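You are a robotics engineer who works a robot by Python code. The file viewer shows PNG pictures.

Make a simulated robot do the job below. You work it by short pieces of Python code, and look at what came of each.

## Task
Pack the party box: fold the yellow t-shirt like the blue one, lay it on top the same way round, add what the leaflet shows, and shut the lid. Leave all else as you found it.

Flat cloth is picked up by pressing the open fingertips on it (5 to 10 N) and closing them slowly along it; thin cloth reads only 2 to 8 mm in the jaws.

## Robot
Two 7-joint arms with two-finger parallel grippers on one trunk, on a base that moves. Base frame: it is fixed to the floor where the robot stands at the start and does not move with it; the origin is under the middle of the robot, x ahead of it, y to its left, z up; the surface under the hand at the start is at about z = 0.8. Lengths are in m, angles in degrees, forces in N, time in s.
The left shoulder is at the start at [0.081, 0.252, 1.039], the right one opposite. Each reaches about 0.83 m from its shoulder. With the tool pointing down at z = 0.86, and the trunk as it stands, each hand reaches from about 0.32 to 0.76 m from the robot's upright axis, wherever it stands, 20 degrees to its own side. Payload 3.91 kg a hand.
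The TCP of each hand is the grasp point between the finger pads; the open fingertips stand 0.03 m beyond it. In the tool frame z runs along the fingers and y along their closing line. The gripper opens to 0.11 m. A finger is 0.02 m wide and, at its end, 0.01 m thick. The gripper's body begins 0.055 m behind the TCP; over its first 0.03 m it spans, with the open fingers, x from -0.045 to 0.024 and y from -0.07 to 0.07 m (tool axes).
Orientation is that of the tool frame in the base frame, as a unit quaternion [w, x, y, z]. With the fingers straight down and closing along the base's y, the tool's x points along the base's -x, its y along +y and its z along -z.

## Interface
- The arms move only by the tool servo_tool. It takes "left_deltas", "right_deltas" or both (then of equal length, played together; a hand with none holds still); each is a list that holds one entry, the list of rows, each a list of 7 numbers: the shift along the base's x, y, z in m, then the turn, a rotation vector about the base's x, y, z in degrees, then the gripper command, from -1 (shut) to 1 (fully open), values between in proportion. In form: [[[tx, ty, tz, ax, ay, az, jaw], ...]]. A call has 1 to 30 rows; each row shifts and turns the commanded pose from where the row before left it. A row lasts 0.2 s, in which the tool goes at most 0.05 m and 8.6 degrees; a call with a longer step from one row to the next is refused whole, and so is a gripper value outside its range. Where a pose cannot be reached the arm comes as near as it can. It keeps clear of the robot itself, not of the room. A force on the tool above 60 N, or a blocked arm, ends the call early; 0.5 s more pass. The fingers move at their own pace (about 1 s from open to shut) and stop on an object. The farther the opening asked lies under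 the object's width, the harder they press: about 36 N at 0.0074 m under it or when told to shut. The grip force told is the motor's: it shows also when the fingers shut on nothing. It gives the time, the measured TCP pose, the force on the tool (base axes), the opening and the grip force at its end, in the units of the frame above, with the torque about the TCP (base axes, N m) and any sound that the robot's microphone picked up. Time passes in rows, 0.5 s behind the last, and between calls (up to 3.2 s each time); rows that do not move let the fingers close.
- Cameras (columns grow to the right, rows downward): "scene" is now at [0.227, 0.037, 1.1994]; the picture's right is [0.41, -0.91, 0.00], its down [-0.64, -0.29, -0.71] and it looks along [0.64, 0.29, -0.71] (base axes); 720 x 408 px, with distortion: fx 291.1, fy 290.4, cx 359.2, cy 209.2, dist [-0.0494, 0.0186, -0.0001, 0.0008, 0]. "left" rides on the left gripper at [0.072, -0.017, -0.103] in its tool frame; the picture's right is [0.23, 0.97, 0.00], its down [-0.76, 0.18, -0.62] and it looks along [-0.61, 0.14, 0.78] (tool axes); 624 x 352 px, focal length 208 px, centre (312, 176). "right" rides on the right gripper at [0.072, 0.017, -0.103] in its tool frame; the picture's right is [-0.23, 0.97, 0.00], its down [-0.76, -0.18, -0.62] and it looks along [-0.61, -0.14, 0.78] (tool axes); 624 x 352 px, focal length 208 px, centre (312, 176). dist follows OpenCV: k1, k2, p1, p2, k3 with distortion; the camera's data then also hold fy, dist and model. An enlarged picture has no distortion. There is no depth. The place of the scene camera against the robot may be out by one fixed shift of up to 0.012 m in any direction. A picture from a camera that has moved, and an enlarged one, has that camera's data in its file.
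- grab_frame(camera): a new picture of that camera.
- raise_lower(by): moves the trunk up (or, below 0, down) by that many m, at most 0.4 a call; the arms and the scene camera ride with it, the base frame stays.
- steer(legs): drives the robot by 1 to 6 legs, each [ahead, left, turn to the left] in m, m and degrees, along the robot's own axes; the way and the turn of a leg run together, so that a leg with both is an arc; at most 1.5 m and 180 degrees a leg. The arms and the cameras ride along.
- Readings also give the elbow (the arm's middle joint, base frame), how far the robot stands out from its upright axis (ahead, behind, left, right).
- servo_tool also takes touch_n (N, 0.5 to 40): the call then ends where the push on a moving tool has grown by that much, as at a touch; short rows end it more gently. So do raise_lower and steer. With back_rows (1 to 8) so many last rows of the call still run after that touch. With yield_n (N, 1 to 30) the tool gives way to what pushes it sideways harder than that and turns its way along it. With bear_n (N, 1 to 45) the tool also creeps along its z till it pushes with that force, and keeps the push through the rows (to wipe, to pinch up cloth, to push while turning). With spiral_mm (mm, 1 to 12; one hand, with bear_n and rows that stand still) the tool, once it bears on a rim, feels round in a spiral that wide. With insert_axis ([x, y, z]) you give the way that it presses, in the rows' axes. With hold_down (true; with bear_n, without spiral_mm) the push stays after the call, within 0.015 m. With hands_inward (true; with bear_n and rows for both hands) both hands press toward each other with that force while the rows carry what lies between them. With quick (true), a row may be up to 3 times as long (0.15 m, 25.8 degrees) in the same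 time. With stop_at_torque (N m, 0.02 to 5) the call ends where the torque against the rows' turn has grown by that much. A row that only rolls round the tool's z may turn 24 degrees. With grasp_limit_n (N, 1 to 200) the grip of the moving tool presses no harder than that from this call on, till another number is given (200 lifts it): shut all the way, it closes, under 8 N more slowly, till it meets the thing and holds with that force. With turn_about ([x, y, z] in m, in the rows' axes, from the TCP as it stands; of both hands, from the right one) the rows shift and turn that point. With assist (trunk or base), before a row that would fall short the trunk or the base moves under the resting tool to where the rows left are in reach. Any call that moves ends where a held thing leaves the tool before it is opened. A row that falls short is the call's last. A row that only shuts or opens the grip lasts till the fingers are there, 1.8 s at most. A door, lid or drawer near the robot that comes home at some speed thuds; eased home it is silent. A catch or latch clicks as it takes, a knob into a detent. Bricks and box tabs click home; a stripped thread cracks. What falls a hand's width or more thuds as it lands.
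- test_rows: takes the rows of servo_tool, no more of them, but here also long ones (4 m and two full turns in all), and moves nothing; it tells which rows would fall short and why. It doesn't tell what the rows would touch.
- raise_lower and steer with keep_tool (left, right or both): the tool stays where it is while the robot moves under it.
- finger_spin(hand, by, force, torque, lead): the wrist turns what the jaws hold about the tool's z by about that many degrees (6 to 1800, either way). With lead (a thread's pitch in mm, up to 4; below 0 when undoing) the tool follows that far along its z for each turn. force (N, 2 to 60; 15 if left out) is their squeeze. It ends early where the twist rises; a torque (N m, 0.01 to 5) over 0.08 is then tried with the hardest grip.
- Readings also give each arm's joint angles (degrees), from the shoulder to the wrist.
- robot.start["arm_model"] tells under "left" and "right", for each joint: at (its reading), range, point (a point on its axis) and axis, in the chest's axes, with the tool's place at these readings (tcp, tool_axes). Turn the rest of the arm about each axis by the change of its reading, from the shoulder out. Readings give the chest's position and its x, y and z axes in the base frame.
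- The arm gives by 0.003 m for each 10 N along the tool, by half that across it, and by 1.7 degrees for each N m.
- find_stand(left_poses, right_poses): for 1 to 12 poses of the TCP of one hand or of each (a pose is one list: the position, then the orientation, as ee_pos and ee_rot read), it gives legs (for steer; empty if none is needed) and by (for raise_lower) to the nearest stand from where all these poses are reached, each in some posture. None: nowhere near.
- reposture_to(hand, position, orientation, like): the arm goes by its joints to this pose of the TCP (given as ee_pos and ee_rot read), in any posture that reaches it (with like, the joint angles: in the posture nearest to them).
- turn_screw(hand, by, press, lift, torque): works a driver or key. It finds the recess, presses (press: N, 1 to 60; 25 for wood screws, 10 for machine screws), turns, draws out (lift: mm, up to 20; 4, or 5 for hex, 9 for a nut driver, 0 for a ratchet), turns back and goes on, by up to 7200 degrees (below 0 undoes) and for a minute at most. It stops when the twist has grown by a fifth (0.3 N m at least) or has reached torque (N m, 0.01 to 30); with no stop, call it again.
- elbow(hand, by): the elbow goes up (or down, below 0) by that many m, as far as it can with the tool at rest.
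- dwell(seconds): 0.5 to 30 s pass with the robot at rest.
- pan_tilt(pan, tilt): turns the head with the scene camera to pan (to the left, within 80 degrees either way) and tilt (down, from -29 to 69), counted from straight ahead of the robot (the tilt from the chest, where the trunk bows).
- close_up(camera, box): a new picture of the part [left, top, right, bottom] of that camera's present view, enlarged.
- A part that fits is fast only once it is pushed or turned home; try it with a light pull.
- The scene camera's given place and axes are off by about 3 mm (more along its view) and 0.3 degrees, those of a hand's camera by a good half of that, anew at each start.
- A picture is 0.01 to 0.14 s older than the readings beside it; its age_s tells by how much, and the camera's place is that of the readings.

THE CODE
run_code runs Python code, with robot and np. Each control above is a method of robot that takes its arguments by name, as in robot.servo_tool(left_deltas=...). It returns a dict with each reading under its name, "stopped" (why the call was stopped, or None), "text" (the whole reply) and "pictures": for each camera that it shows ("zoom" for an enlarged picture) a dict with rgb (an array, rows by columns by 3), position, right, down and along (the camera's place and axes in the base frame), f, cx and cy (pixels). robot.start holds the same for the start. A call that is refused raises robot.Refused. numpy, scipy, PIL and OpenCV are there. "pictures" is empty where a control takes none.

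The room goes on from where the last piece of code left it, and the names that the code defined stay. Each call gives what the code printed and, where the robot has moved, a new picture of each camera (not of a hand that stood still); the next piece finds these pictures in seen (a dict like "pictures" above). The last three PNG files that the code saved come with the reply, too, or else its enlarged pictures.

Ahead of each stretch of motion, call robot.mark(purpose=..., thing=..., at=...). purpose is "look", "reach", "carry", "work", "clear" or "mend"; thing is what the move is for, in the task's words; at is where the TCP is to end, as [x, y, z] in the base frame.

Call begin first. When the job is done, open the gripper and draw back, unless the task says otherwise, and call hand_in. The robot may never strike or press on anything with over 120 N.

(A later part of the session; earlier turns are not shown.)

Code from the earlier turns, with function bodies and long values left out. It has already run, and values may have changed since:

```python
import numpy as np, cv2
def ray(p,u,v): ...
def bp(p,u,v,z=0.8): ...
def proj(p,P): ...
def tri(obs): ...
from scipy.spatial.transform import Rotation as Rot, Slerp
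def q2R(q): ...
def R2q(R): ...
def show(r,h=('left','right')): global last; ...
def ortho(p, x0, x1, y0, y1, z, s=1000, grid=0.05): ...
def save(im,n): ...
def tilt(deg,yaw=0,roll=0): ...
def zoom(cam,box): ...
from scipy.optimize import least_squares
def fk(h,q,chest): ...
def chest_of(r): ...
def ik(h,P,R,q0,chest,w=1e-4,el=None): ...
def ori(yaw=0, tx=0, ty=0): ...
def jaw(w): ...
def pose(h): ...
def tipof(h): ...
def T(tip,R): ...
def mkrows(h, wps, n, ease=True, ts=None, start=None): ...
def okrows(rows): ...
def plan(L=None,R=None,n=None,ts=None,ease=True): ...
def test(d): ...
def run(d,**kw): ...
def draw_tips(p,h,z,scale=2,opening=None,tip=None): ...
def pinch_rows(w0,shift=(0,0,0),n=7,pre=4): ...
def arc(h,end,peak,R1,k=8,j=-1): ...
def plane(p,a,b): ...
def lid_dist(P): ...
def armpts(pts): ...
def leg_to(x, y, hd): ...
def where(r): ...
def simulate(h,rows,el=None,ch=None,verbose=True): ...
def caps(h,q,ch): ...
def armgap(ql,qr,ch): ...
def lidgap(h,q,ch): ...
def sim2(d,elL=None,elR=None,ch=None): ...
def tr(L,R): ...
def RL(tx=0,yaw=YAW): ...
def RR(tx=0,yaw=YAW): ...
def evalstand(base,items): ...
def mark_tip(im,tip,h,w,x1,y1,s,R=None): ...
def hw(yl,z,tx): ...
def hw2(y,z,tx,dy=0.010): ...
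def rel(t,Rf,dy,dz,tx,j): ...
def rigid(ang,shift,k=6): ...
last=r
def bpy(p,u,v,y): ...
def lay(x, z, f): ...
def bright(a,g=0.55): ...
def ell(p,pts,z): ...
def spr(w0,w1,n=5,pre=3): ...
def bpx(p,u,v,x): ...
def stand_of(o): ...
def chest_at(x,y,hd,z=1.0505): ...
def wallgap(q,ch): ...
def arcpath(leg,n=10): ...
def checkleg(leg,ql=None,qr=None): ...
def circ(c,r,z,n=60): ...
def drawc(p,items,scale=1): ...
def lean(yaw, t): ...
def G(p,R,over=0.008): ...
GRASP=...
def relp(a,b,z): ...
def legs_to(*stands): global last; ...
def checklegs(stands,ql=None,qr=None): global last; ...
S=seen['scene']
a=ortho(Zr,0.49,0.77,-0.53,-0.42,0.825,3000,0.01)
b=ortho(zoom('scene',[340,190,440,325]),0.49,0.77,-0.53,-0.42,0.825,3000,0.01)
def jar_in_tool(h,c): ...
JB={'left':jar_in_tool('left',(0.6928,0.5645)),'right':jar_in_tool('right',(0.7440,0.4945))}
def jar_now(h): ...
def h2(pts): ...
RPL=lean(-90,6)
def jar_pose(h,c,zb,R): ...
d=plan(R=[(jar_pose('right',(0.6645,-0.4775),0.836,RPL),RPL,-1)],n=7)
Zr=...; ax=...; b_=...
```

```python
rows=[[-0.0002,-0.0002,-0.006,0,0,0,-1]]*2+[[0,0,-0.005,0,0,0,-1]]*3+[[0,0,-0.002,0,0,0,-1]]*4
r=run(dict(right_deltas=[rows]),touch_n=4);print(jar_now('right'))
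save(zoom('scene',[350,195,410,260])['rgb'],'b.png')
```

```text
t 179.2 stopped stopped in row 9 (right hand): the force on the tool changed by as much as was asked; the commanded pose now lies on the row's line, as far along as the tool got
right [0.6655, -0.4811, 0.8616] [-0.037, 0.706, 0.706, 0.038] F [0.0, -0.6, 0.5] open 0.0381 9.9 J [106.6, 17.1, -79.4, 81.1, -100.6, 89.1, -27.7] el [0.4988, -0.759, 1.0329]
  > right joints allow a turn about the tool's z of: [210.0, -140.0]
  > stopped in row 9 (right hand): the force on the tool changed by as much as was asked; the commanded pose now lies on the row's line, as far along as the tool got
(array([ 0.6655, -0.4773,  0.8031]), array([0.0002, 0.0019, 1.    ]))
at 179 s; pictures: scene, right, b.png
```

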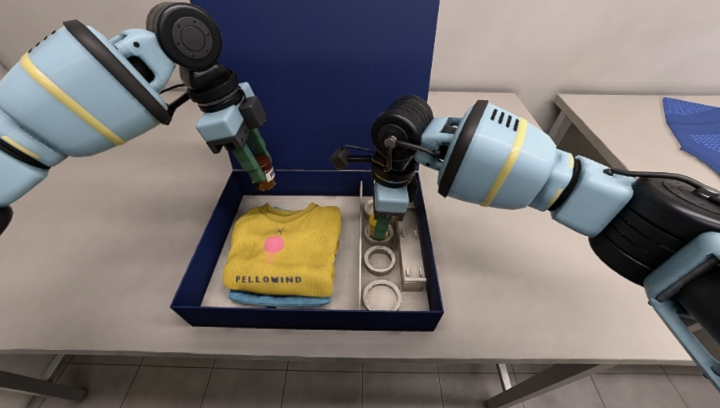

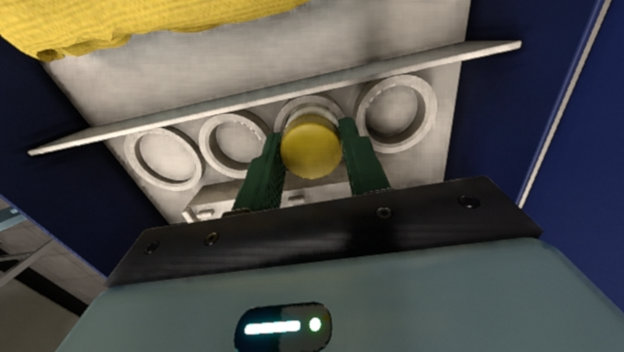

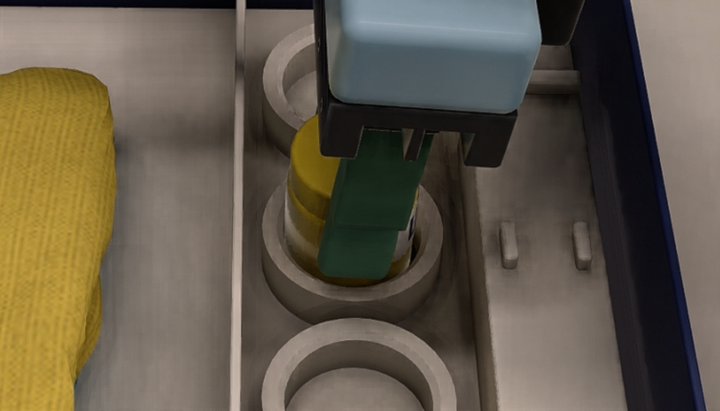

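```python
robot.mark(purpose='clear',thing='lemon jar',at=[0.48,-0.76,1.02])
j=jaw(0.05)
r=run(dict(right_deltas=[[[0,0,0,0,0,0,j],[0,0,0,0,0,0,j],[0,0,0.012,0,0,0,j],[0,0,0.025,0,0,0,j],[0,-0.005,0.025,0,0,0,j]]]))
LPL=lean(-90,-12)
robot.mark(purpose='carry',thing='fudge jar',at=[0.601,-0.466,0.86])
d=plan(L=[([0.66,-0.36,0.965],LPL,-1),(jar_pose('left',(0.603,-0.468),0.875,LPL),LPL,-1),(jar_pose('left',(0.601,-0.4738),0.84,LPL),LPL,-1)],R=[([0.61,-0.60,0.98],ori(-70),j),([0.52,-0.72,1.01],ori(-45),j),([0.48,-0.76,1.02],ori(-35),j)],n=14,ts=[0.42,0.8,1])
sim2(d)
if test(d):
    r=run(d);b_,ax=jar_now('left');print(b_,ax)
    Zl=zoom('left',[230,60,400,190]);save(drawc(Zl,[(b_[:2],0.02,b_[2]),(b_[:2],0.0187,b_[2]+0.052),((0.6012,-0.4738),0.0205,0.821),((0.6012,-0.4738),0.0282,0.821)],2),'a.png')
    Zs=zoom('scene',[345,205,415,285]);save(drawc(Zs,[(b_[:2],0.0193,b_[2])],1),'b.png')
```

```text
t 180.9 stopped None
right [0.6636, -0.4865, 0.9225] [-0.037, 0.706, 0.706, 0.039] F [0.4, 0.5, -0.4] open 0.05 0.0 J [111.5, 18.0, -76.3, 82.9, -96.4, 94.5, -26.4] el [0.4953, -0.7604, 1.0625]
  > right joints allow a turn about the tool's z of: [200.0, -140.0]
gap [0.107 0.108 0.109 0.111 0.116 0.123 0.134 0.146 0.165 0.185 0.2   0.213
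 0.22  0.226] 
lid 0.042 0.072 elY 0.0 err 0.0 [115.  14. -87.  92.  88. -80. -12.] [101.  67. -46. 129. -78. 115. -83.]
14 rows: every row is in reach
t 184.0 stopped None
left [0.6004, -0.4699, 0.8971] [0.074, 0.704, 0.702, -0.075] F [-0.7, -0.3, -1.0] open 0.0378 15.3 J [106.2, 12.2, -76.6, 91.4, 79.8, -88.9, -13.6] el [0.5, -0.1454, 1.0361]
right [0.4814, -0.7602, 1.0201] [0.0, 0.302, 0.953, -0.001] F [0.0, 0.2, 0.5] open 0.05 0.0 J [122.9, 71.9, -71.8, 128.9, -75.4, 105.9, -85.6] el [0.3065, -0.9998, 1.1208]
  > left joints allow a turn about the tool's z of: [160.0, -190.0]
  > right joints allow a turn about the tool's z of: [260.0, -80.0]
[ 0.6005 -0.4745  0.8392] [0.0039 0.001  1.    ]
at 184 s; pictures: scene, right, left, a.png, b.png
```

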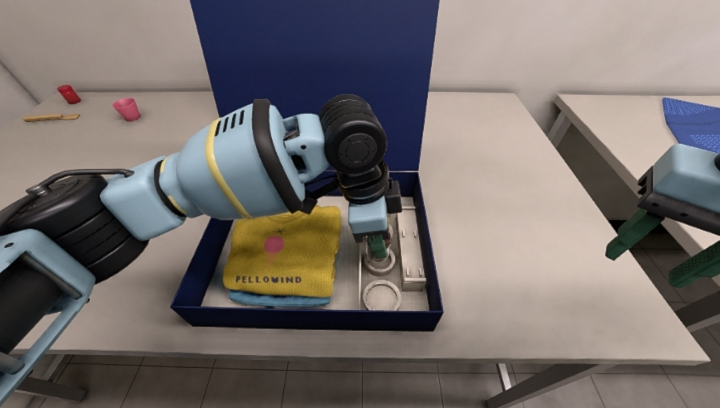

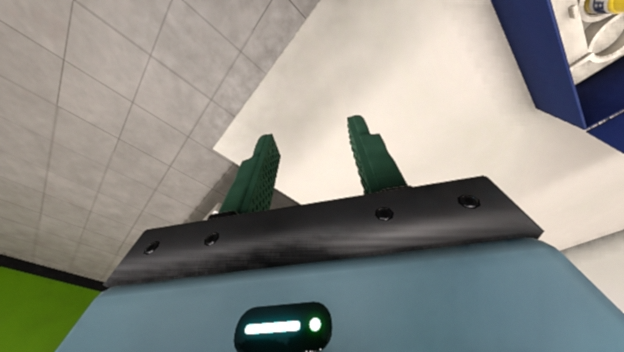

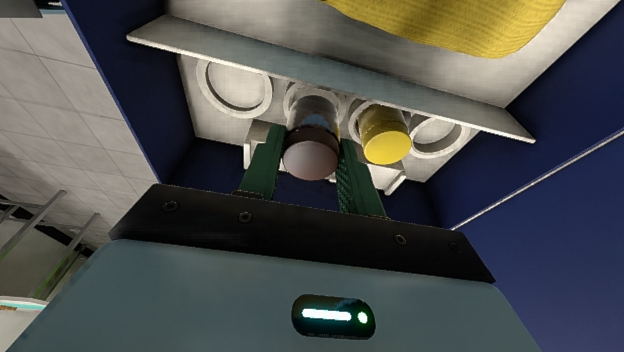

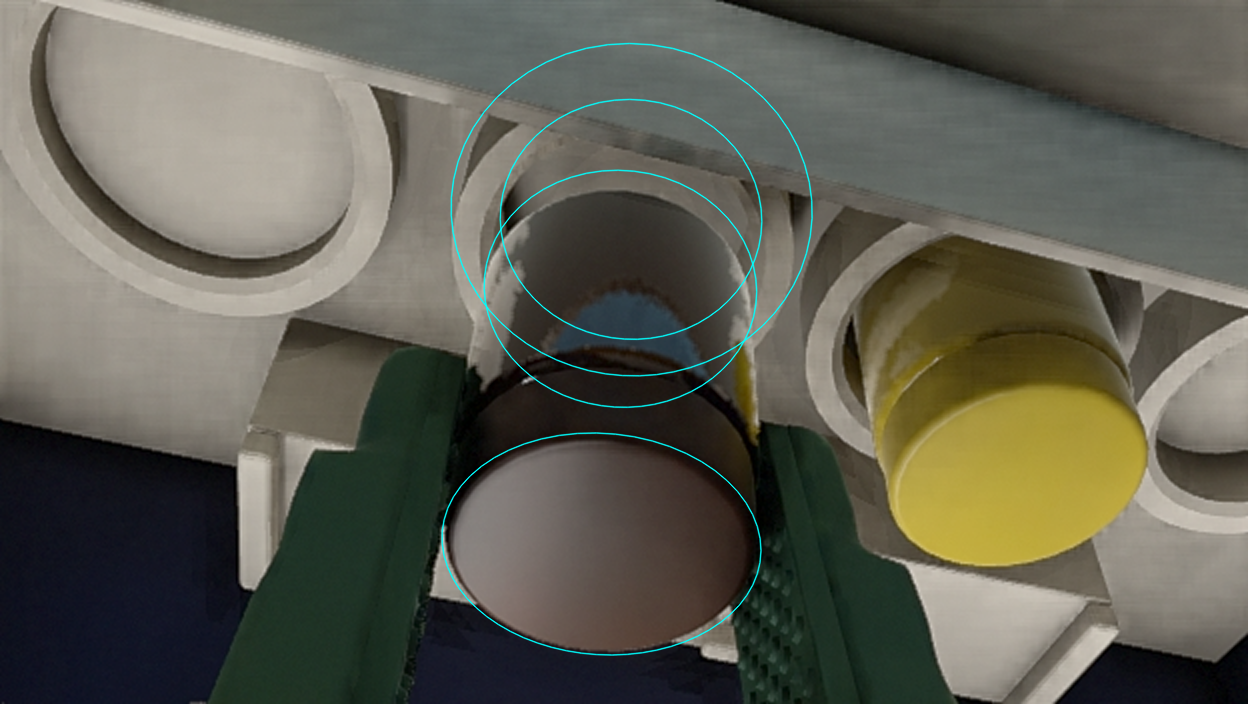

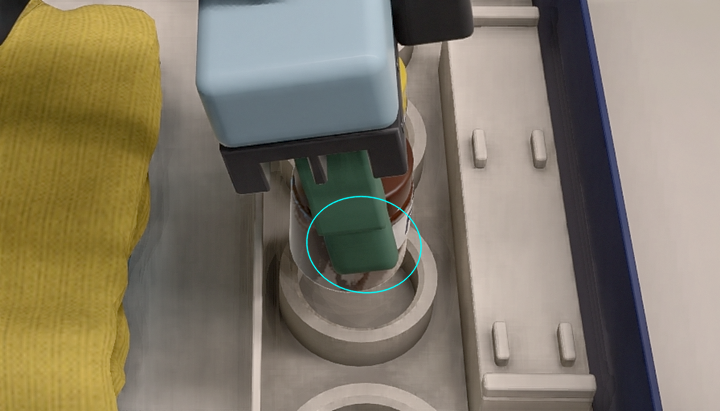

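```python
def fitc(p,pts,z,r):
    Q=np.array([bp(p,u,v,z)[:2] for u,v in pts]);s=least_squares(lambda c:np.linalg.norm(Q-c,axis=1)-r,Q.mean(0));return s.x,np.abs(s.fun).max().round(4)
pts=h2([(520,124),(478,165),(455,220),(458,275),(472,318),(787,200),(793,250),(783,305),(757,348)])
for z in (0.818,0.821,0.824): print(z,ell(Zl,pts,z),fitc(Zl,pts,z,0.0282))
print('jar',ell(Zl,h2([(490,265),(530,220),(610,192),(690,215),(745,275)]),b_[2]+0.002),ell(Zl,h2([(443,540),(480,470),(595,436),(710,470),(760,550),(720,620),(610,654),(490,620)]),b_[2]+0.052))
print('lemon top',ell(Zl,h2([(890,495),(930,425),(1040,385),(1120,398),(1147,450),(1100,530),(990,566),(915,545)]),0.855))
print('cup ring',ell(Zl,h2([(2,150),(50,240),(140,298),(250,316),(345,275),(392,180),(378,100)]),0.821))
```

```text
0.818 (array([ 0.602 , -0.4822]), np.float64(0.028011582665865887)) (array([ 0.602 , -0.4823]), np.float64(0.0005))
0.821 (array([ 0.6017, -0.4804]), np.float64(0.02750073313396341)) (array([ 0.6018, -0.4808]), np.float64(0.001))
0.824 (array([ 0.6014, -0.4785]), np.float64(0.02698988360206556)) (array([ 0.6015, -0.4793]), np.float64(0.0016))
jar (array([ 0.6007, -0.4767]), np.float64(0.019885421297887652)) (array([ 0.6005, -0.4747]), np.float64(0.01852594024849911))
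lemon top (array([ 0.6635, -0.4799]), np.float64(0.018364185034485343))
cup ring (array([ 0.5332, -0.477 ]), np.float64(0.03060905852413639))
at 184 s; pictures: none, as the robot has not moved
```

```python
rows=[[0.001,-0.004,-0.005,0,0,0,-1],[0,0,-0.005,0,0,0,-1]]+[[0,0,-0.005,0,0,0,-1]]*4+[[0,0,-0.002,0,0,0,-1]]*5
r=run(dict(left_deltas=[rows]),touch_n=4);print(jar_now('left'))
save(zoom('scene',[345,205,415,285])['rgb'],'b.png')
```

```text
t 186.9 stopped stopped in row 11 (left hand): the force on the tool changed by as much as was asked; the commanded pose now lies on the row's line, as far along as the tool got
left [0.6013, -0.4727, 0.8617] [0.075, 0.704, 0.702, -0.075] F [0.3, -1.1, 1.1] open 0.0378 15.4 J [103.8, 11.9, -79.3, 90.0, 77.4, -85.3, -14.5] el [0.497, -0.1463, 1.0192]
  > left joints allow a turn about the tool's z of: [160.0, -200.0]
  > stopped in row 11 (left hand): the force on the tool changed by as much as was asked; the commanded pose now lies on the row's line, as far along as the tool got
(array([ 0.6014, -0.4774,  0.8038]), array([0.0025, 0.0024, 1.    ]))
at 187 s; pictures: scene, left, b.png
```

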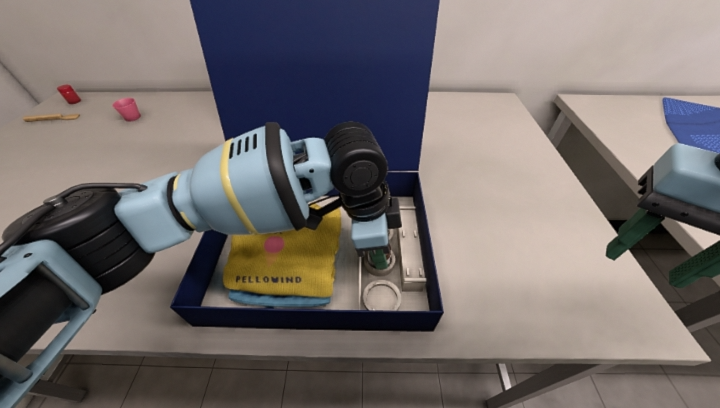

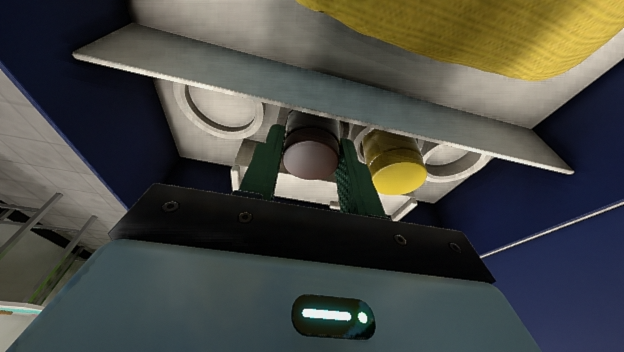

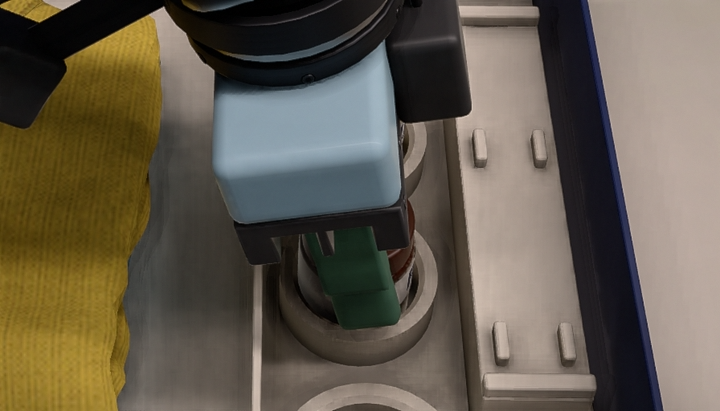

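```python
robot.mark(purpose='clear',thing='fudge jar',at=[0.56,-0.25,0.99])
j=jaw(0.046)
r=run(dict(left_deltas=[[[0,0,0,0,0,0,j],[0,0,0,0,0,0,j],[0,0,0.012,0,0,0,j],[0,0.002,0.025,0,0,0,j]]]))
pl=pose('left')[0]
PL=relp(0.48,0.25,0.985);RLc=lean(-140,-12)
RLc=Rot.from_euler('z',40,degrees=True)*ori(-180,0,15)
d=plan(L=[(pl+[0,0.04,0.055],lean(-100,-10),j),(PL,RLc,jaw(0.06))],n=10,ts=[0.25,1])
sim2(d)
if test(d):
    robot.mark(purpose='reach',thing='red jar',at=[1.22,0.535,0.855])
    r=run(d)
    st=[(0.335,0.285,-30)]
    if checklegs(st)>0.035:
        r=robot.steer(legs=legs_to(*st));show(r);where(r)
```

```text
t 188.2 stopped None
left [0.6023, -0.4714, 0.8988] [0.075, 0.704, 0.702, -0.075] F [0.3, -0.2, -0.7] open 0.0458 0.0 J [106.7, 12.0, -76.7, 90.8, 80.2, -88.8, -13.8] el [0.5056, -0.1451, 1.0325]
  > left joints allow a turn about the tool's z of: [160.0, -190.0]
gap [0.226 0.23  0.236 0.251 0.271 0.291 0.317 0.346 0.374 0.374 0.374 0.374] 
lid 0.127 0.314 elY 0.039 err 0.0 [ 106.   47.  -62.  118.   75. -115.  -77.] [123.  72. -72. 129. -75. 106. -86.]
12 rows: every row is in reach
t 191.0 stopped None
left [0.5881, -0.1921, 0.9821] [-0.045, 0.931, 0.34, 0.127] F [-0.6, -0.4, 0.8] open 0.0599 0.0 J [124.5, 50.1, -84.0, 118.7, 82.5, -101.7, -73.1] el [0.4123, 0.0528, 1.1248]
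  > left joints allow a turn about the tool's z of: [100.0, -240.0]
leg [  0.033   0.765 -29.9  ] wall 0.157 lid 0.161 0.255 max x 0.335
t 197.9 stopped None
left [0.8713, 0.2635, 0.9835] [-0.01, 0.987, 0.092, 0.132] F [0.3, 0.1, -0.2] open 0.0599 0.1 J [124.4, 50.2, -83.9, 118.6, 82.7, -101.6, -73.2] el [0.8371, 0.5581, 1.1227]
right [0.4985, -0.1803, 1.0205] [-0.002, 0.535, 0.845, -0.001] F [-1.0, -0.3, 0.0] open 0.05 0.0 J [123.0, 71.8, -71.8, 128.9, -75.3, 106.0, -85.5] el [0.228, -0.3025, 1.1186]
base [0.3325, 0.2855, -29.6] out [0.524, 0.302, 0.555, 0.63] chest [0.3779, 0.2595, 1.1135] [0.7564, -0.4283, -0.4944] [-0.367, 0.148]
at 198 s; pictures: scene, right, left
```

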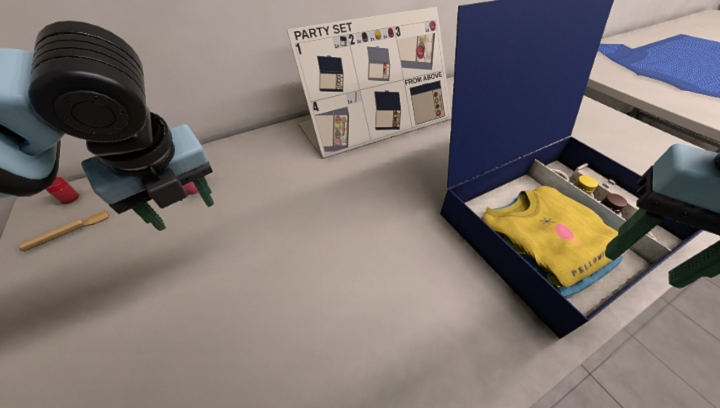

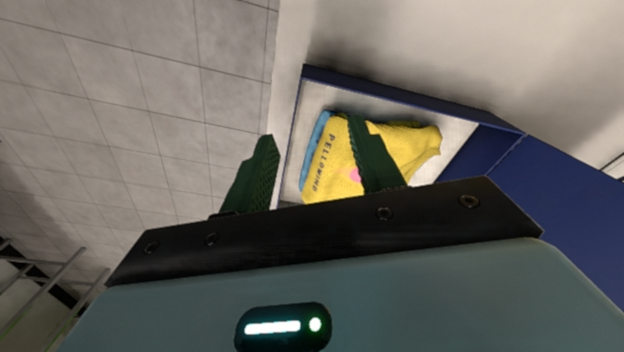

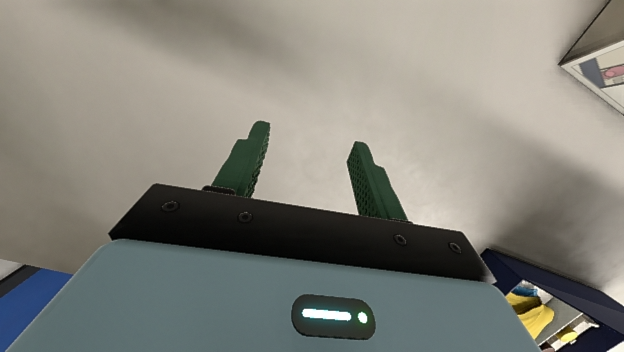

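```python
save(bright(zoom('scene',[365,70,455,135])['rgb'],0.8),'a.png')
ZQ=zoom('scene',[10,170,130,260]);save(ZQ['rgb'],'b.png')
save(bright(zoom('scene',[470,140,680,310])['rgb'],0.85),'c.png')
```

```text
at 198 s; pictures: a.png, b.png, c.png
```

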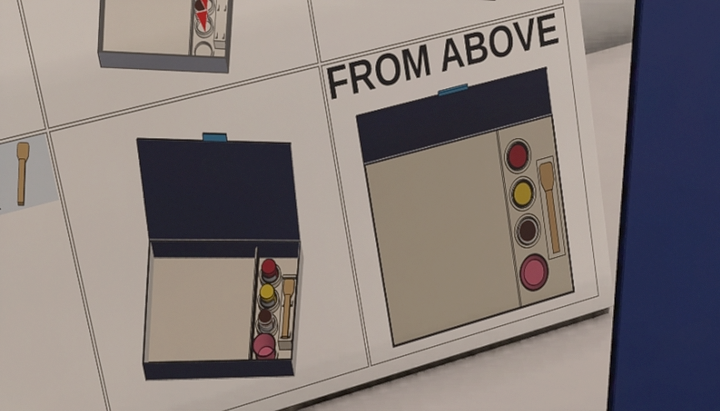

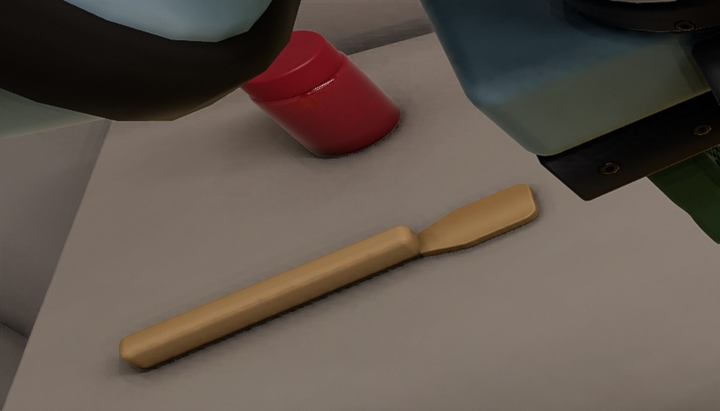

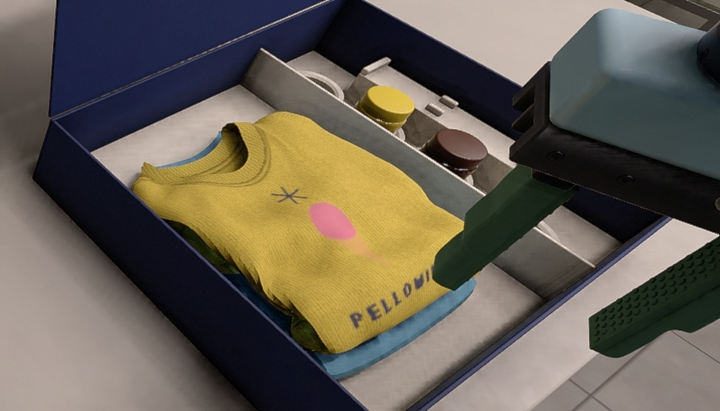

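```python
c=fitc(ZQ,[(310,152),(335,157),(365,147),(390,132),(400,115)],0.801,0.0195);print(c,bp(ZQ,280,60,0.853))
RED=c[0]
def fwd(az,t): return Rot.from_euler('z',az,degrees=True)*ori(-180,0,t)
GRd=fwd(4,30);j=jaw(0.06)
d=plan(L=[(G([1.10,0.47,0.95],fwd(0,25)),fwd(0,25),j),(G([RED[0]-0.012,RED[1],0.888],GRd),GRd,j)],n=14)
sim2(d)
if test(d):
    r=run(d);print('wall',wallgap(last['left_joint angles'],chest_of(last)))
    Zl=zoom('left',[230,60,400,190]);save(drawc(Zl,[(RED,0.0195,0.801),(RED,0.0187,0.853)],2),'a.png')
```

```text
(array([1.2332, 0.5354]), np.float64(0.0004)) [1.2234 0.5301 0.853 ]
gap [0.374 0.374 0.374 0.374 0.374 0.374 0.374 0.374 0.374 0.374 0.374 0.374
 0.374 0.374 0.374] 
lid 0.363 0.248 elY 0.676 err 0.0 [ 127.   59. -113.   52.   88.  -53. -149.] [123.  72. -72. 129. -75. 106. -86.]
15 rows: every row is in reach
t 201.4 stopped None
left [1.2076, 0.5325, 0.9072] [-0.01, 0.965, 0.034, 0.258] F [0.3, 1.0, 1.0] open 0.0599 0.1 J [112.5, 59.8, -83.3, 52.1, 72.4, -61.6, -150.4] el [0.8164, 0.6096, 1.0792]
  > left joints allow a turn about the tool's z of: [20.0, -320.0]
wall 0.10332628662179771
at 201 s; pictures: scene, left, a.png
```

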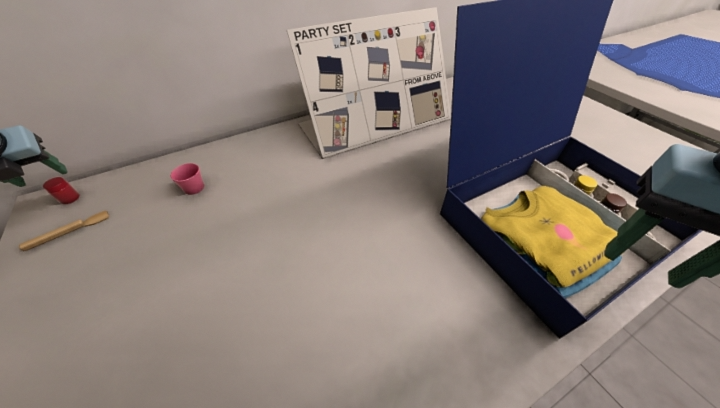

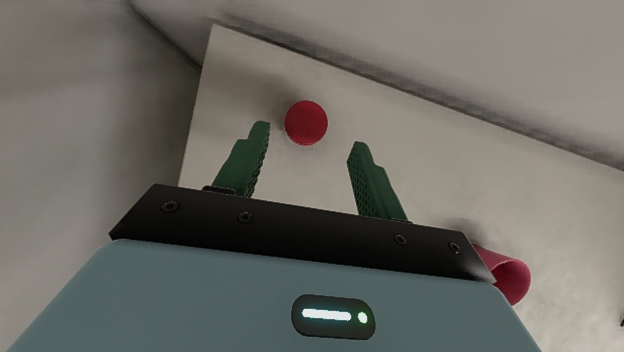

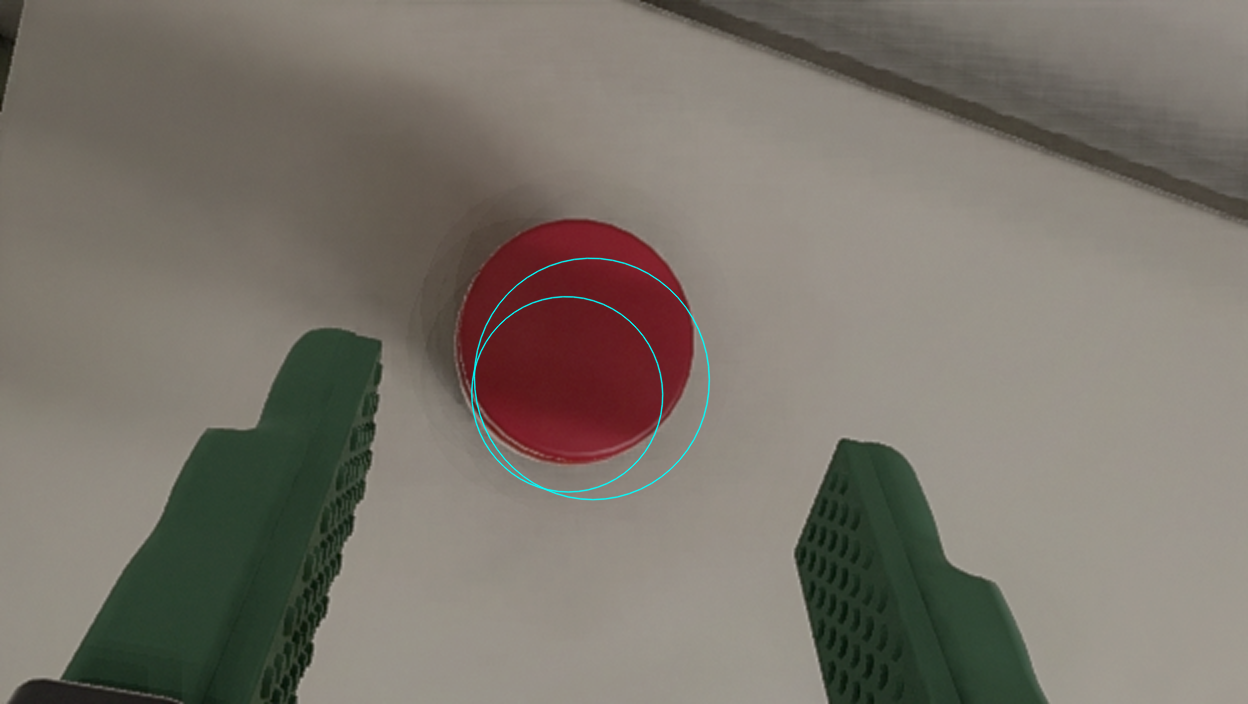

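```python
c=ell(Zl,h2([(459,340),(490,260),(578,219),(660,255),(694,335),(660,420),(575,457),(490,420)]),0.853);print(c);RED=c[0]
j=jaw(0.054)
d=plan(L=[(G([RED[0]-0.005,RED[1],0.862],GRd),GRd,jaw(0.06)),(G([RED[0],RED[1],0.838],GRd),GRd,j)],n=6)
if test(d):
    r=run(d)
    save(drawc(zoom('left',[230,70,410,210]),[(RED,0.0187,0.853)]),'a.png')
    rows=[[0,0,0,0,0,0,jaw(w)] for w in (0.049,0.044,0.040,0.036,0.030)]+[[0,0,0,0,0,0,-1]]
    r=run(dict(left_deltas=[rows]),grasp_limit_n=14)
    GRASP['left']=pose('left');JB['left']=jar_in_tool('left',RED);print(JB['left'])
    ZgL=zoom('left',[230,70,410,210]);save(drawc(ZgL,[(RED,0.0187,0.853),(RED,0.0195,0.801)]),'b.png')
```

```text
(array([1.2384, 0.5392]), np.float64(0.018346624699771746))
6 rows: every row is in reach
t 203.3 stopped None
left [1.2293, 0.54, 0.8567] [-0.008, 0.966, 0.033, 0.258] F [-0.3, 0.2, 0.0] open 0.054 0.1 J [107.2, 51.8, -81.0, 35.2, 76.1, -54.9, -159.7] el [0.8329, 0.5674, 1.0574]
  > left joints allow a turn about the tool's z of: [10.0, -330.0]
t 205.3 stopped None
left [1.2288, 0.5405, 0.8568] [-0.009, 0.965, 0.033, 0.259] F [-0.5, 0.3, 0.4] open 0.0378 12.0 J [107.2, 52.0, -80.9, 35.6, 76.0, -54.9, -159.6] el [0.831, 0.5719, 1.0584]
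  > left joints allow a turn about the tool's z of: [10.0, -330.0]
(array([-0.0197,  0.002 ,  0.0531]), array([ 0.5007, -0.0003, -0.8656]))
at 205 s; pictures: scene, left, a.png, b.png
```

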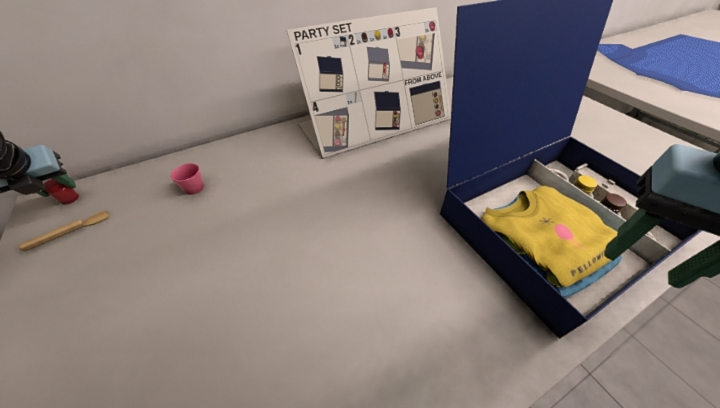

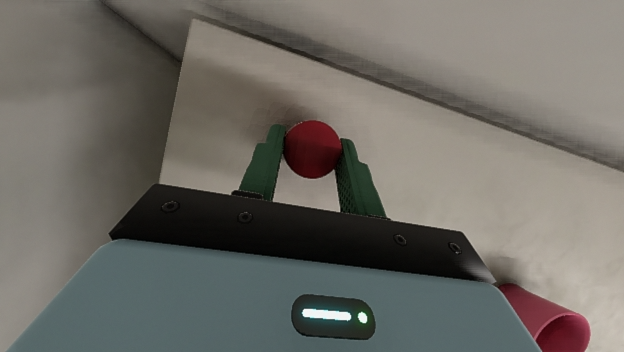

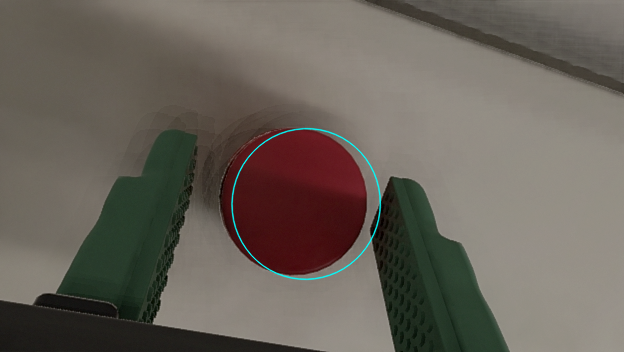

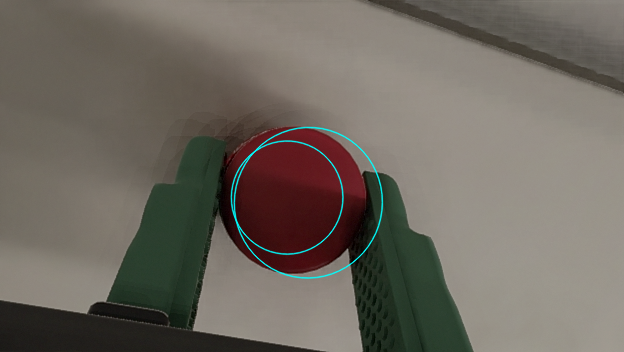

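```python
JB['left']=(JB['left'][0]*[1,0,1],JB['left'][1])
RP=fwd(-80,30)
for base in ((0.22,-0.2,-30),(0.2,-0.25,-30),(0.22,-0.25,-25)):
    ch=chest_at(*base,1.113);q=np.array([124,40,-84,110,82,-80,-140.])
    for zb in (0.9,0.803):
        q,e,a,pp=ik('left',jar_pose('left',(0.725,-0.479),zb,RP),RP,q,ch,el=1.08);print(base,q.round(0),round(e,4),'lid %.3f'%lidgap('left',q,ch),'gap %.3f'%armgap(q,last['right_joint angles'],ch),pp[3])
pl=pose('left')[0]
PL=relp(0.50,0.05,0.985);RC=fwd(-60,30)
d=plan(L=[(pl+[-0.012,0,0.05],GRd,-1),([1.08,0.42,0.975],fwd(-10,30),-1),(PL,RC,-1)],n=20,ts=[0.16,0.45,1])
sim2(d);ok=test(d)
ql=ik('left',PL,RC,np.array([124,40,-84,110,82,-80,-120.]),chest_of(last),el=1.11)[0];print(ql.round(0))
st=[(0.21,-0.23,-29)];checklegs(st,ql)
```

```text
(0.22, -0.2, -30) [ 113.   25.  -81.   96.   76.  -69. -158.] 0.0 lid 0.023 gap 0.283 [ 0.7317 -0.0708  1.0826]
(0.22, -0.2, -30) [ 113.   25.  -97.   94.   73.  -53. -155.] 0.0 lid 0.006 gap 0.315 [ 0.7307 -0.0726  1.0741]
(0.2, -0.25, -30) [ 113.   34.  -80.  102.   78.  -69. -161.] 0.0 lid 0.023 gap 0.331 [ 0.7164 -0.0699  1.0823]
(0.2, -0.25, -30) [ 113.   34.  -97.  100.   73.  -53. -158.] 0.0 lid 0.006 gap 0.356 [ 0.7157 -0.0718  1.074 ]
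(0.22, -0.25, -25) [ 113.   27.  -81.  100.   77.  -69. -161.] 0.0 lid 0.023 gap 0.278 [ 0.719  -0.07    1.0822]
(0.22, -0.25, -25) [ 113.   26.  -98.   98.   73.  -53. -158.] 0.0 lid 0.006 gap 0.301 [ 0.7182 -0.0719  1.0743]
gap [0.374 0.374 0.374 0.374 0.374 0.374 0.374 0.374 0.374 0.374 0.374 0.374
 0.374 0.374 0.374 0.374 0.374 0.374 0.374 0.374 0.354 0.332 0.314 0.298
 0.284 0.271] 
lid 0.218 0.25 elY 0.658 err 0.0 [ 109.   29.  -70.  117.   64.  -89. -128.] [123.  72. -72. 129. -75. 106. -86.]
26 rows: every row is in reach
[ 121.   32.  -83.  117.   70.  -80. -124.]
leg [ 0.146 -0.509  0.6  ] wall 0.243 lid 0.057 0.254 max x 0.332
at 205 s; pictures: scene
```

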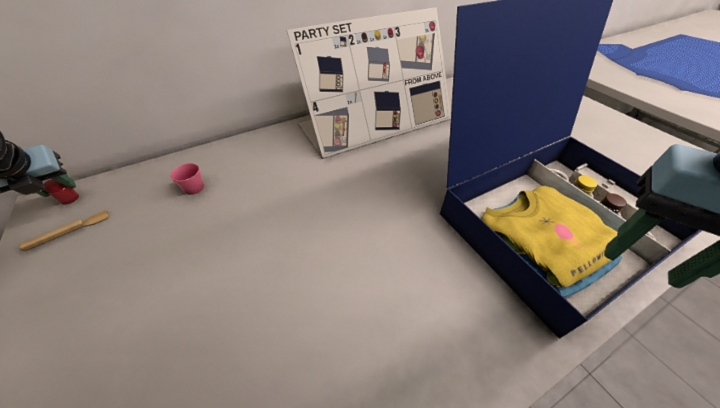

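```python
robot.mark(purpose='carry',thing='red jar',at=[0.722,-0.468,0.86])
r=run(d)
if checklegs(st)>0.035:
    r=robot.steer(legs=legs_to(*st));show(r);where(r)
    RP=fwd(-77,30)
    d=plan(L=[(jar_pose('left',(0.705,-0.47),0.895,RP),RP,-1),(jar_pose('left',(0.722,-0.478),0.868,RP),RP,-1)],n=7)
    sim2(d)
    if test(d):
        r=run(d);b_,ax=jar_now('left');print(b_,ax)
        Zl=zoom('left',[200,40,420,200]);save(drawc(Zl,[(b_[:2],0.0195,b_[2]),(b_[:2],0.0187,b_[2]+0.051),((0.725,-0.479),0.0282,0.821)],2),'a.png')
```

```text
t 211.1 stopped None
left [0.792, 0.0809, 0.9864] [0.13, 0.837, -0.482, 0.225] F [-0.5, 0.4, 0.2] open 0.0378 12.4 J [122.9, 31.5, -84.9, 117.4, 70.6, -77.9, -122.5] el [0.8477, 0.4491, 1.122]
  > left joints allow a turn about the tool's z of: [50.0, -310.0]
leg [ 0.146 -0.509  0.6  ] wall 0.243 lid 0.060 0.254 max x 0.332
t 216.1 stopped None
left [0.6696, -0.4298, 0.9868] [0.129, 0.839, -0.479, 0.225] F [0.3, -0.2, -0.5] open 0.0378 12.4 J [122.9, 31.6, -84.9, 117.4, 70.6, -77.9, -122.5] el [0.7211, -0.0591, 1.1208]
right [0.3774, -0.694, 1.02] [-0.001, 0.531, 0.847, -0.001] F [-1.3, -0.2, -0.1] open 0.05 0.0 J [123.0, 71.8, -71.8, 128.9, -75.3, 106.0, -85.5] el [0.1122, -0.817, 1.1206]
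base [0.2041, -0.2266, -29.0] out [0.537, 0.302, 0.464, 0.63] chest [0.2533, -0.2557, 1.1116] [0.7606, -0.4214, -0.4939] [-0.367, 0.148]
gap [0.269 0.271 0.275 0.284 0.293 0.299 0.304] 
lid 0.024 0.382 elY 0.0 err 0.0 [ 124.   29.  -98.  101.   79.  -57. -152.] [123.  72. -72. 129. -75. 106. -86.]
7 rows: every row is in reach
t 218.0 stopped None
left [0.7205, -0.468, 0.9232] [0.162, 0.757, -0.599, 0.204] F [0.2, 0.5, -0.9] open 0.0378 12.9 J [114.9, 29.9, -86.5, 101.3, 73.5, -64.5, -153.9] el [0.7214, -0.0706, 1.0822]
  > left joints allow a turn about the tool's z of: [20.0, -360.0]
[ 0.7227 -0.4774  0.8674] [0.0005 0.0029 1.    ]
at 218 s; pictures: scene, right, left, a.png
```

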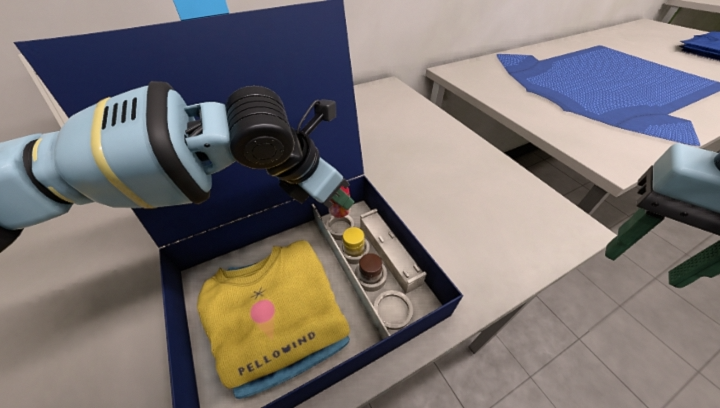

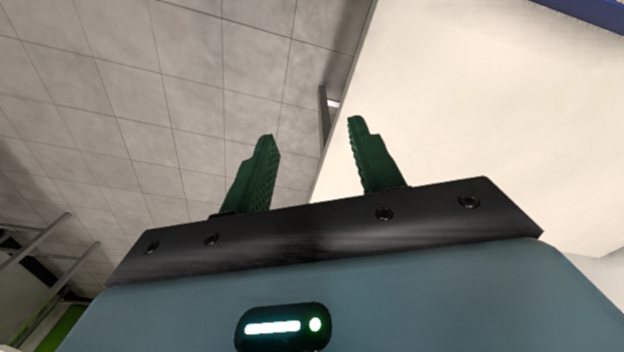

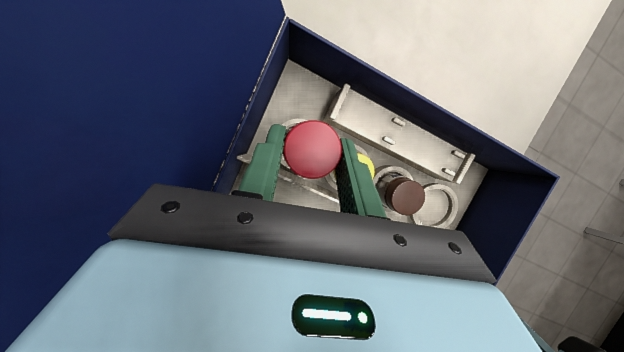

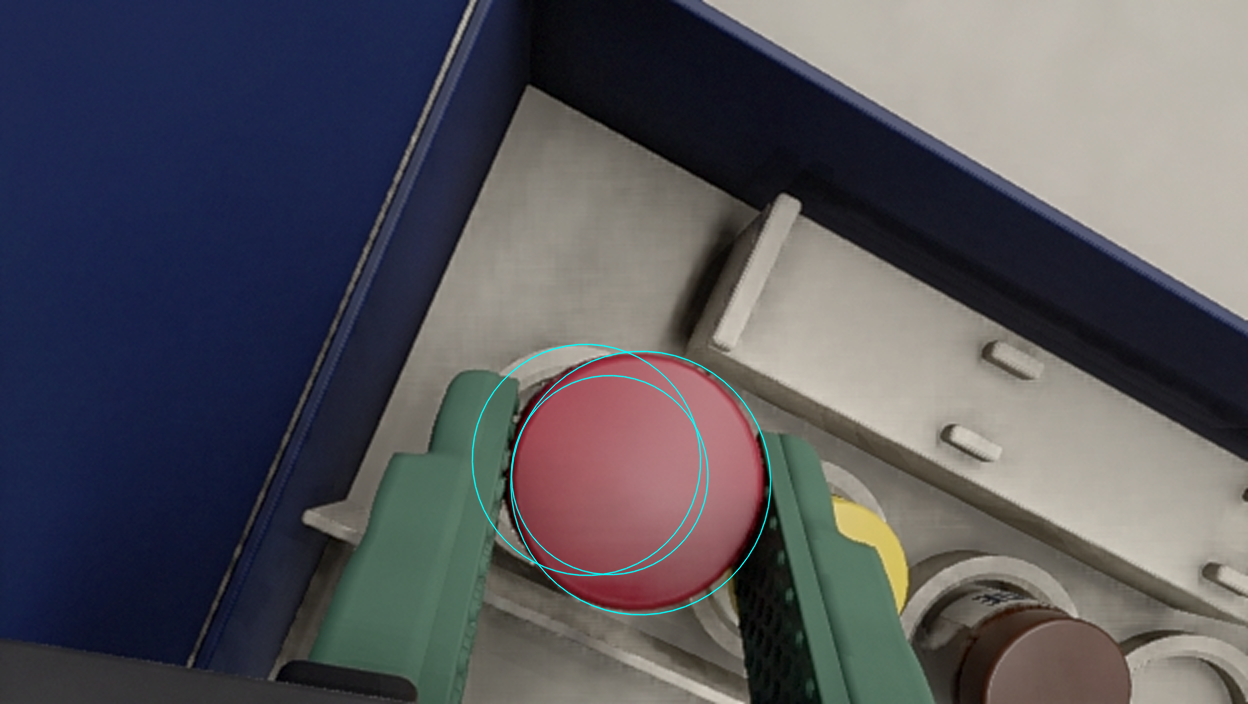

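```python
ring=fitc(Zl,h2([(505,372),(540,353),(575,346),(608,348),(497,535),(520,555),(545,568)]),0.821,0.0282)
jl=ell(Zl,h2([(511,480),(550,385),(635,351),(725,385),(765,480),(728,572),(635,610),(548,575)]),b_[2]+0.051)
print(ring,jl,'brown',ell(Zl,h2([(958,690),(985,640),(1045,618),(1105,640),(1130,690)]),0.854))
off=ring[0]-jl[0];print(off)
rows=[[float(off[0])/2,float(off[1])/2,-0.017,0,0,0,-1]]*2
r=run(dict(left_deltas=[rows]));print(jar_now('left'))
Zs=zoom('scene',[305,185,385,255]);save(Zs['rgb'],'b.png')
Zl=zoom('left',[240,80,400,200]);b_,ax=jar_now('left');save(drawc(Zl,[(b_[:2],0.0187,b_[2]+0.051),(ring[0],0.0282,0.821)],2),'a.png')
```

```text
(array([ 0.7255, -0.4785]), np.float64(0.0004)) (array([ 0.7231, -0.4775]), np.float64(0.018402410614589856)) brown (array([ 0.6066, -0.4705]), np.float64(0.021909976766042793))
[ 0.0024 -0.001 ]
t 218.7 stopped None
left [0.7229, -0.4708, 0.8901] [0.162, 0.757, -0.599, 0.204] F [-0.4, 1.3, -1.1] open 0.0378 12.3 J [111.7, 29.6, -87.9, 99.9, 70.4, -61.8, -154.3] el [0.7227, -0.07, 1.06]
  > left joints allow a turn about the tool's z of: [20.0, -360.0]
(array([ 0.7251, -0.4802,  0.8343]), array([0.0005, 0.0029, 1.    ]))
at 219 s; pictures: scene, left, b.png, a.png
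```

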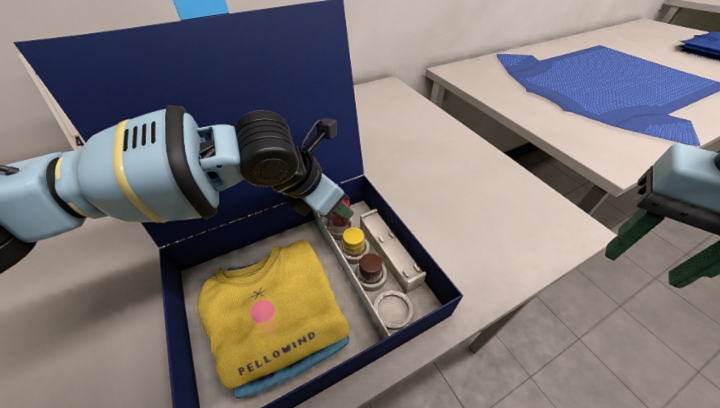

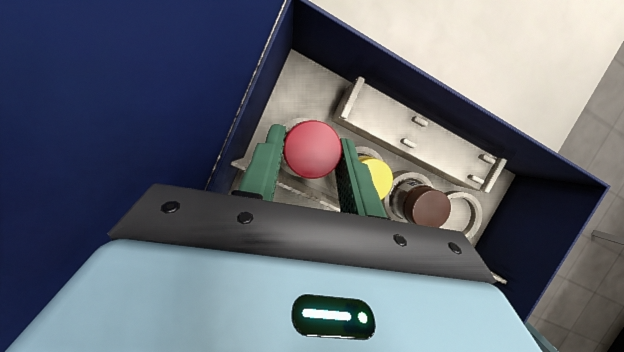

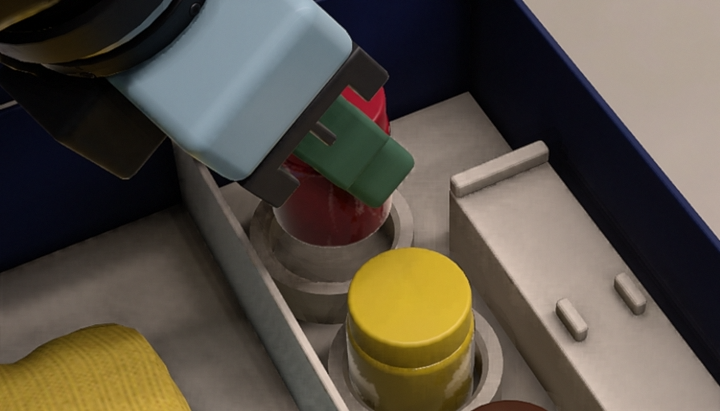

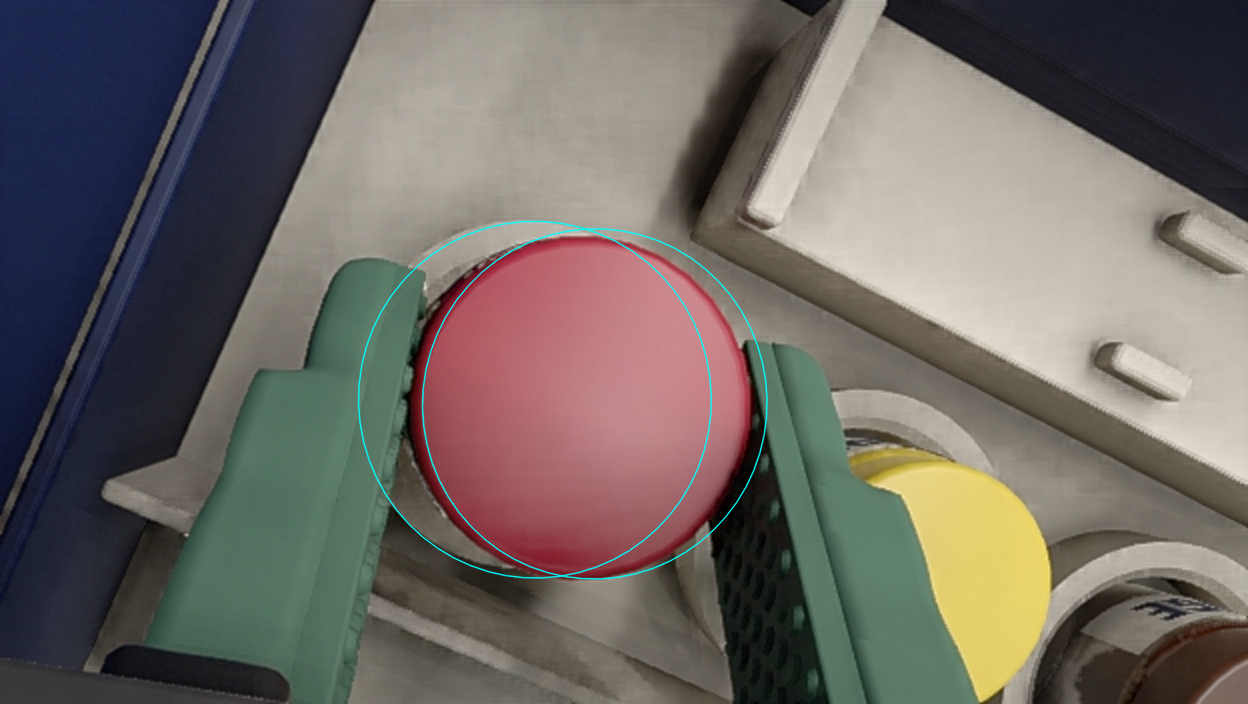

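```python
rows=[[-0.0004,0.0005,-0.006,0,0,0,-1]]+[[0,0,-0.005,0,0,0,-1]]*4+[[0,0,-0.002,0,0,0,-1]]*5
r=run(dict(left_deltas=[rows]),touch_n=4);print(jar_now('left'))
save(zoom('scene',[305,185,385,255])['rgb'],'b.png')
```

```text
t 221.0 stopped stopped in row 9 (left hand): the force on the tool changed by as much as was asked; the commanded pose now lies on the row's line, as far along as the tool got
left [0.7226, -0.4699, 0.8604] [0.162, 0.757, -0.599, 0.206] F [0.7, -0.3, 0.8] open 0.0378 11.8 J [109.4, 29.4, -90.3, 99.2, 67.2, -58.6, -153.5] el [0.72, -0.0704, 1.0486]
  > left joints allow a turn about the tool's z of: [20.0, -360.0]
  > stopped in row 9 (left hand): the force on the tool changed by as much as was asked; the commanded pose now lies on the row's line, as far along as the tool got
(array([ 0.725 , -0.4795,  0.8047]), array([-0.0025,  0.0053,  1.    ]))
at 221 s; pictures: scene, left, b.png
```

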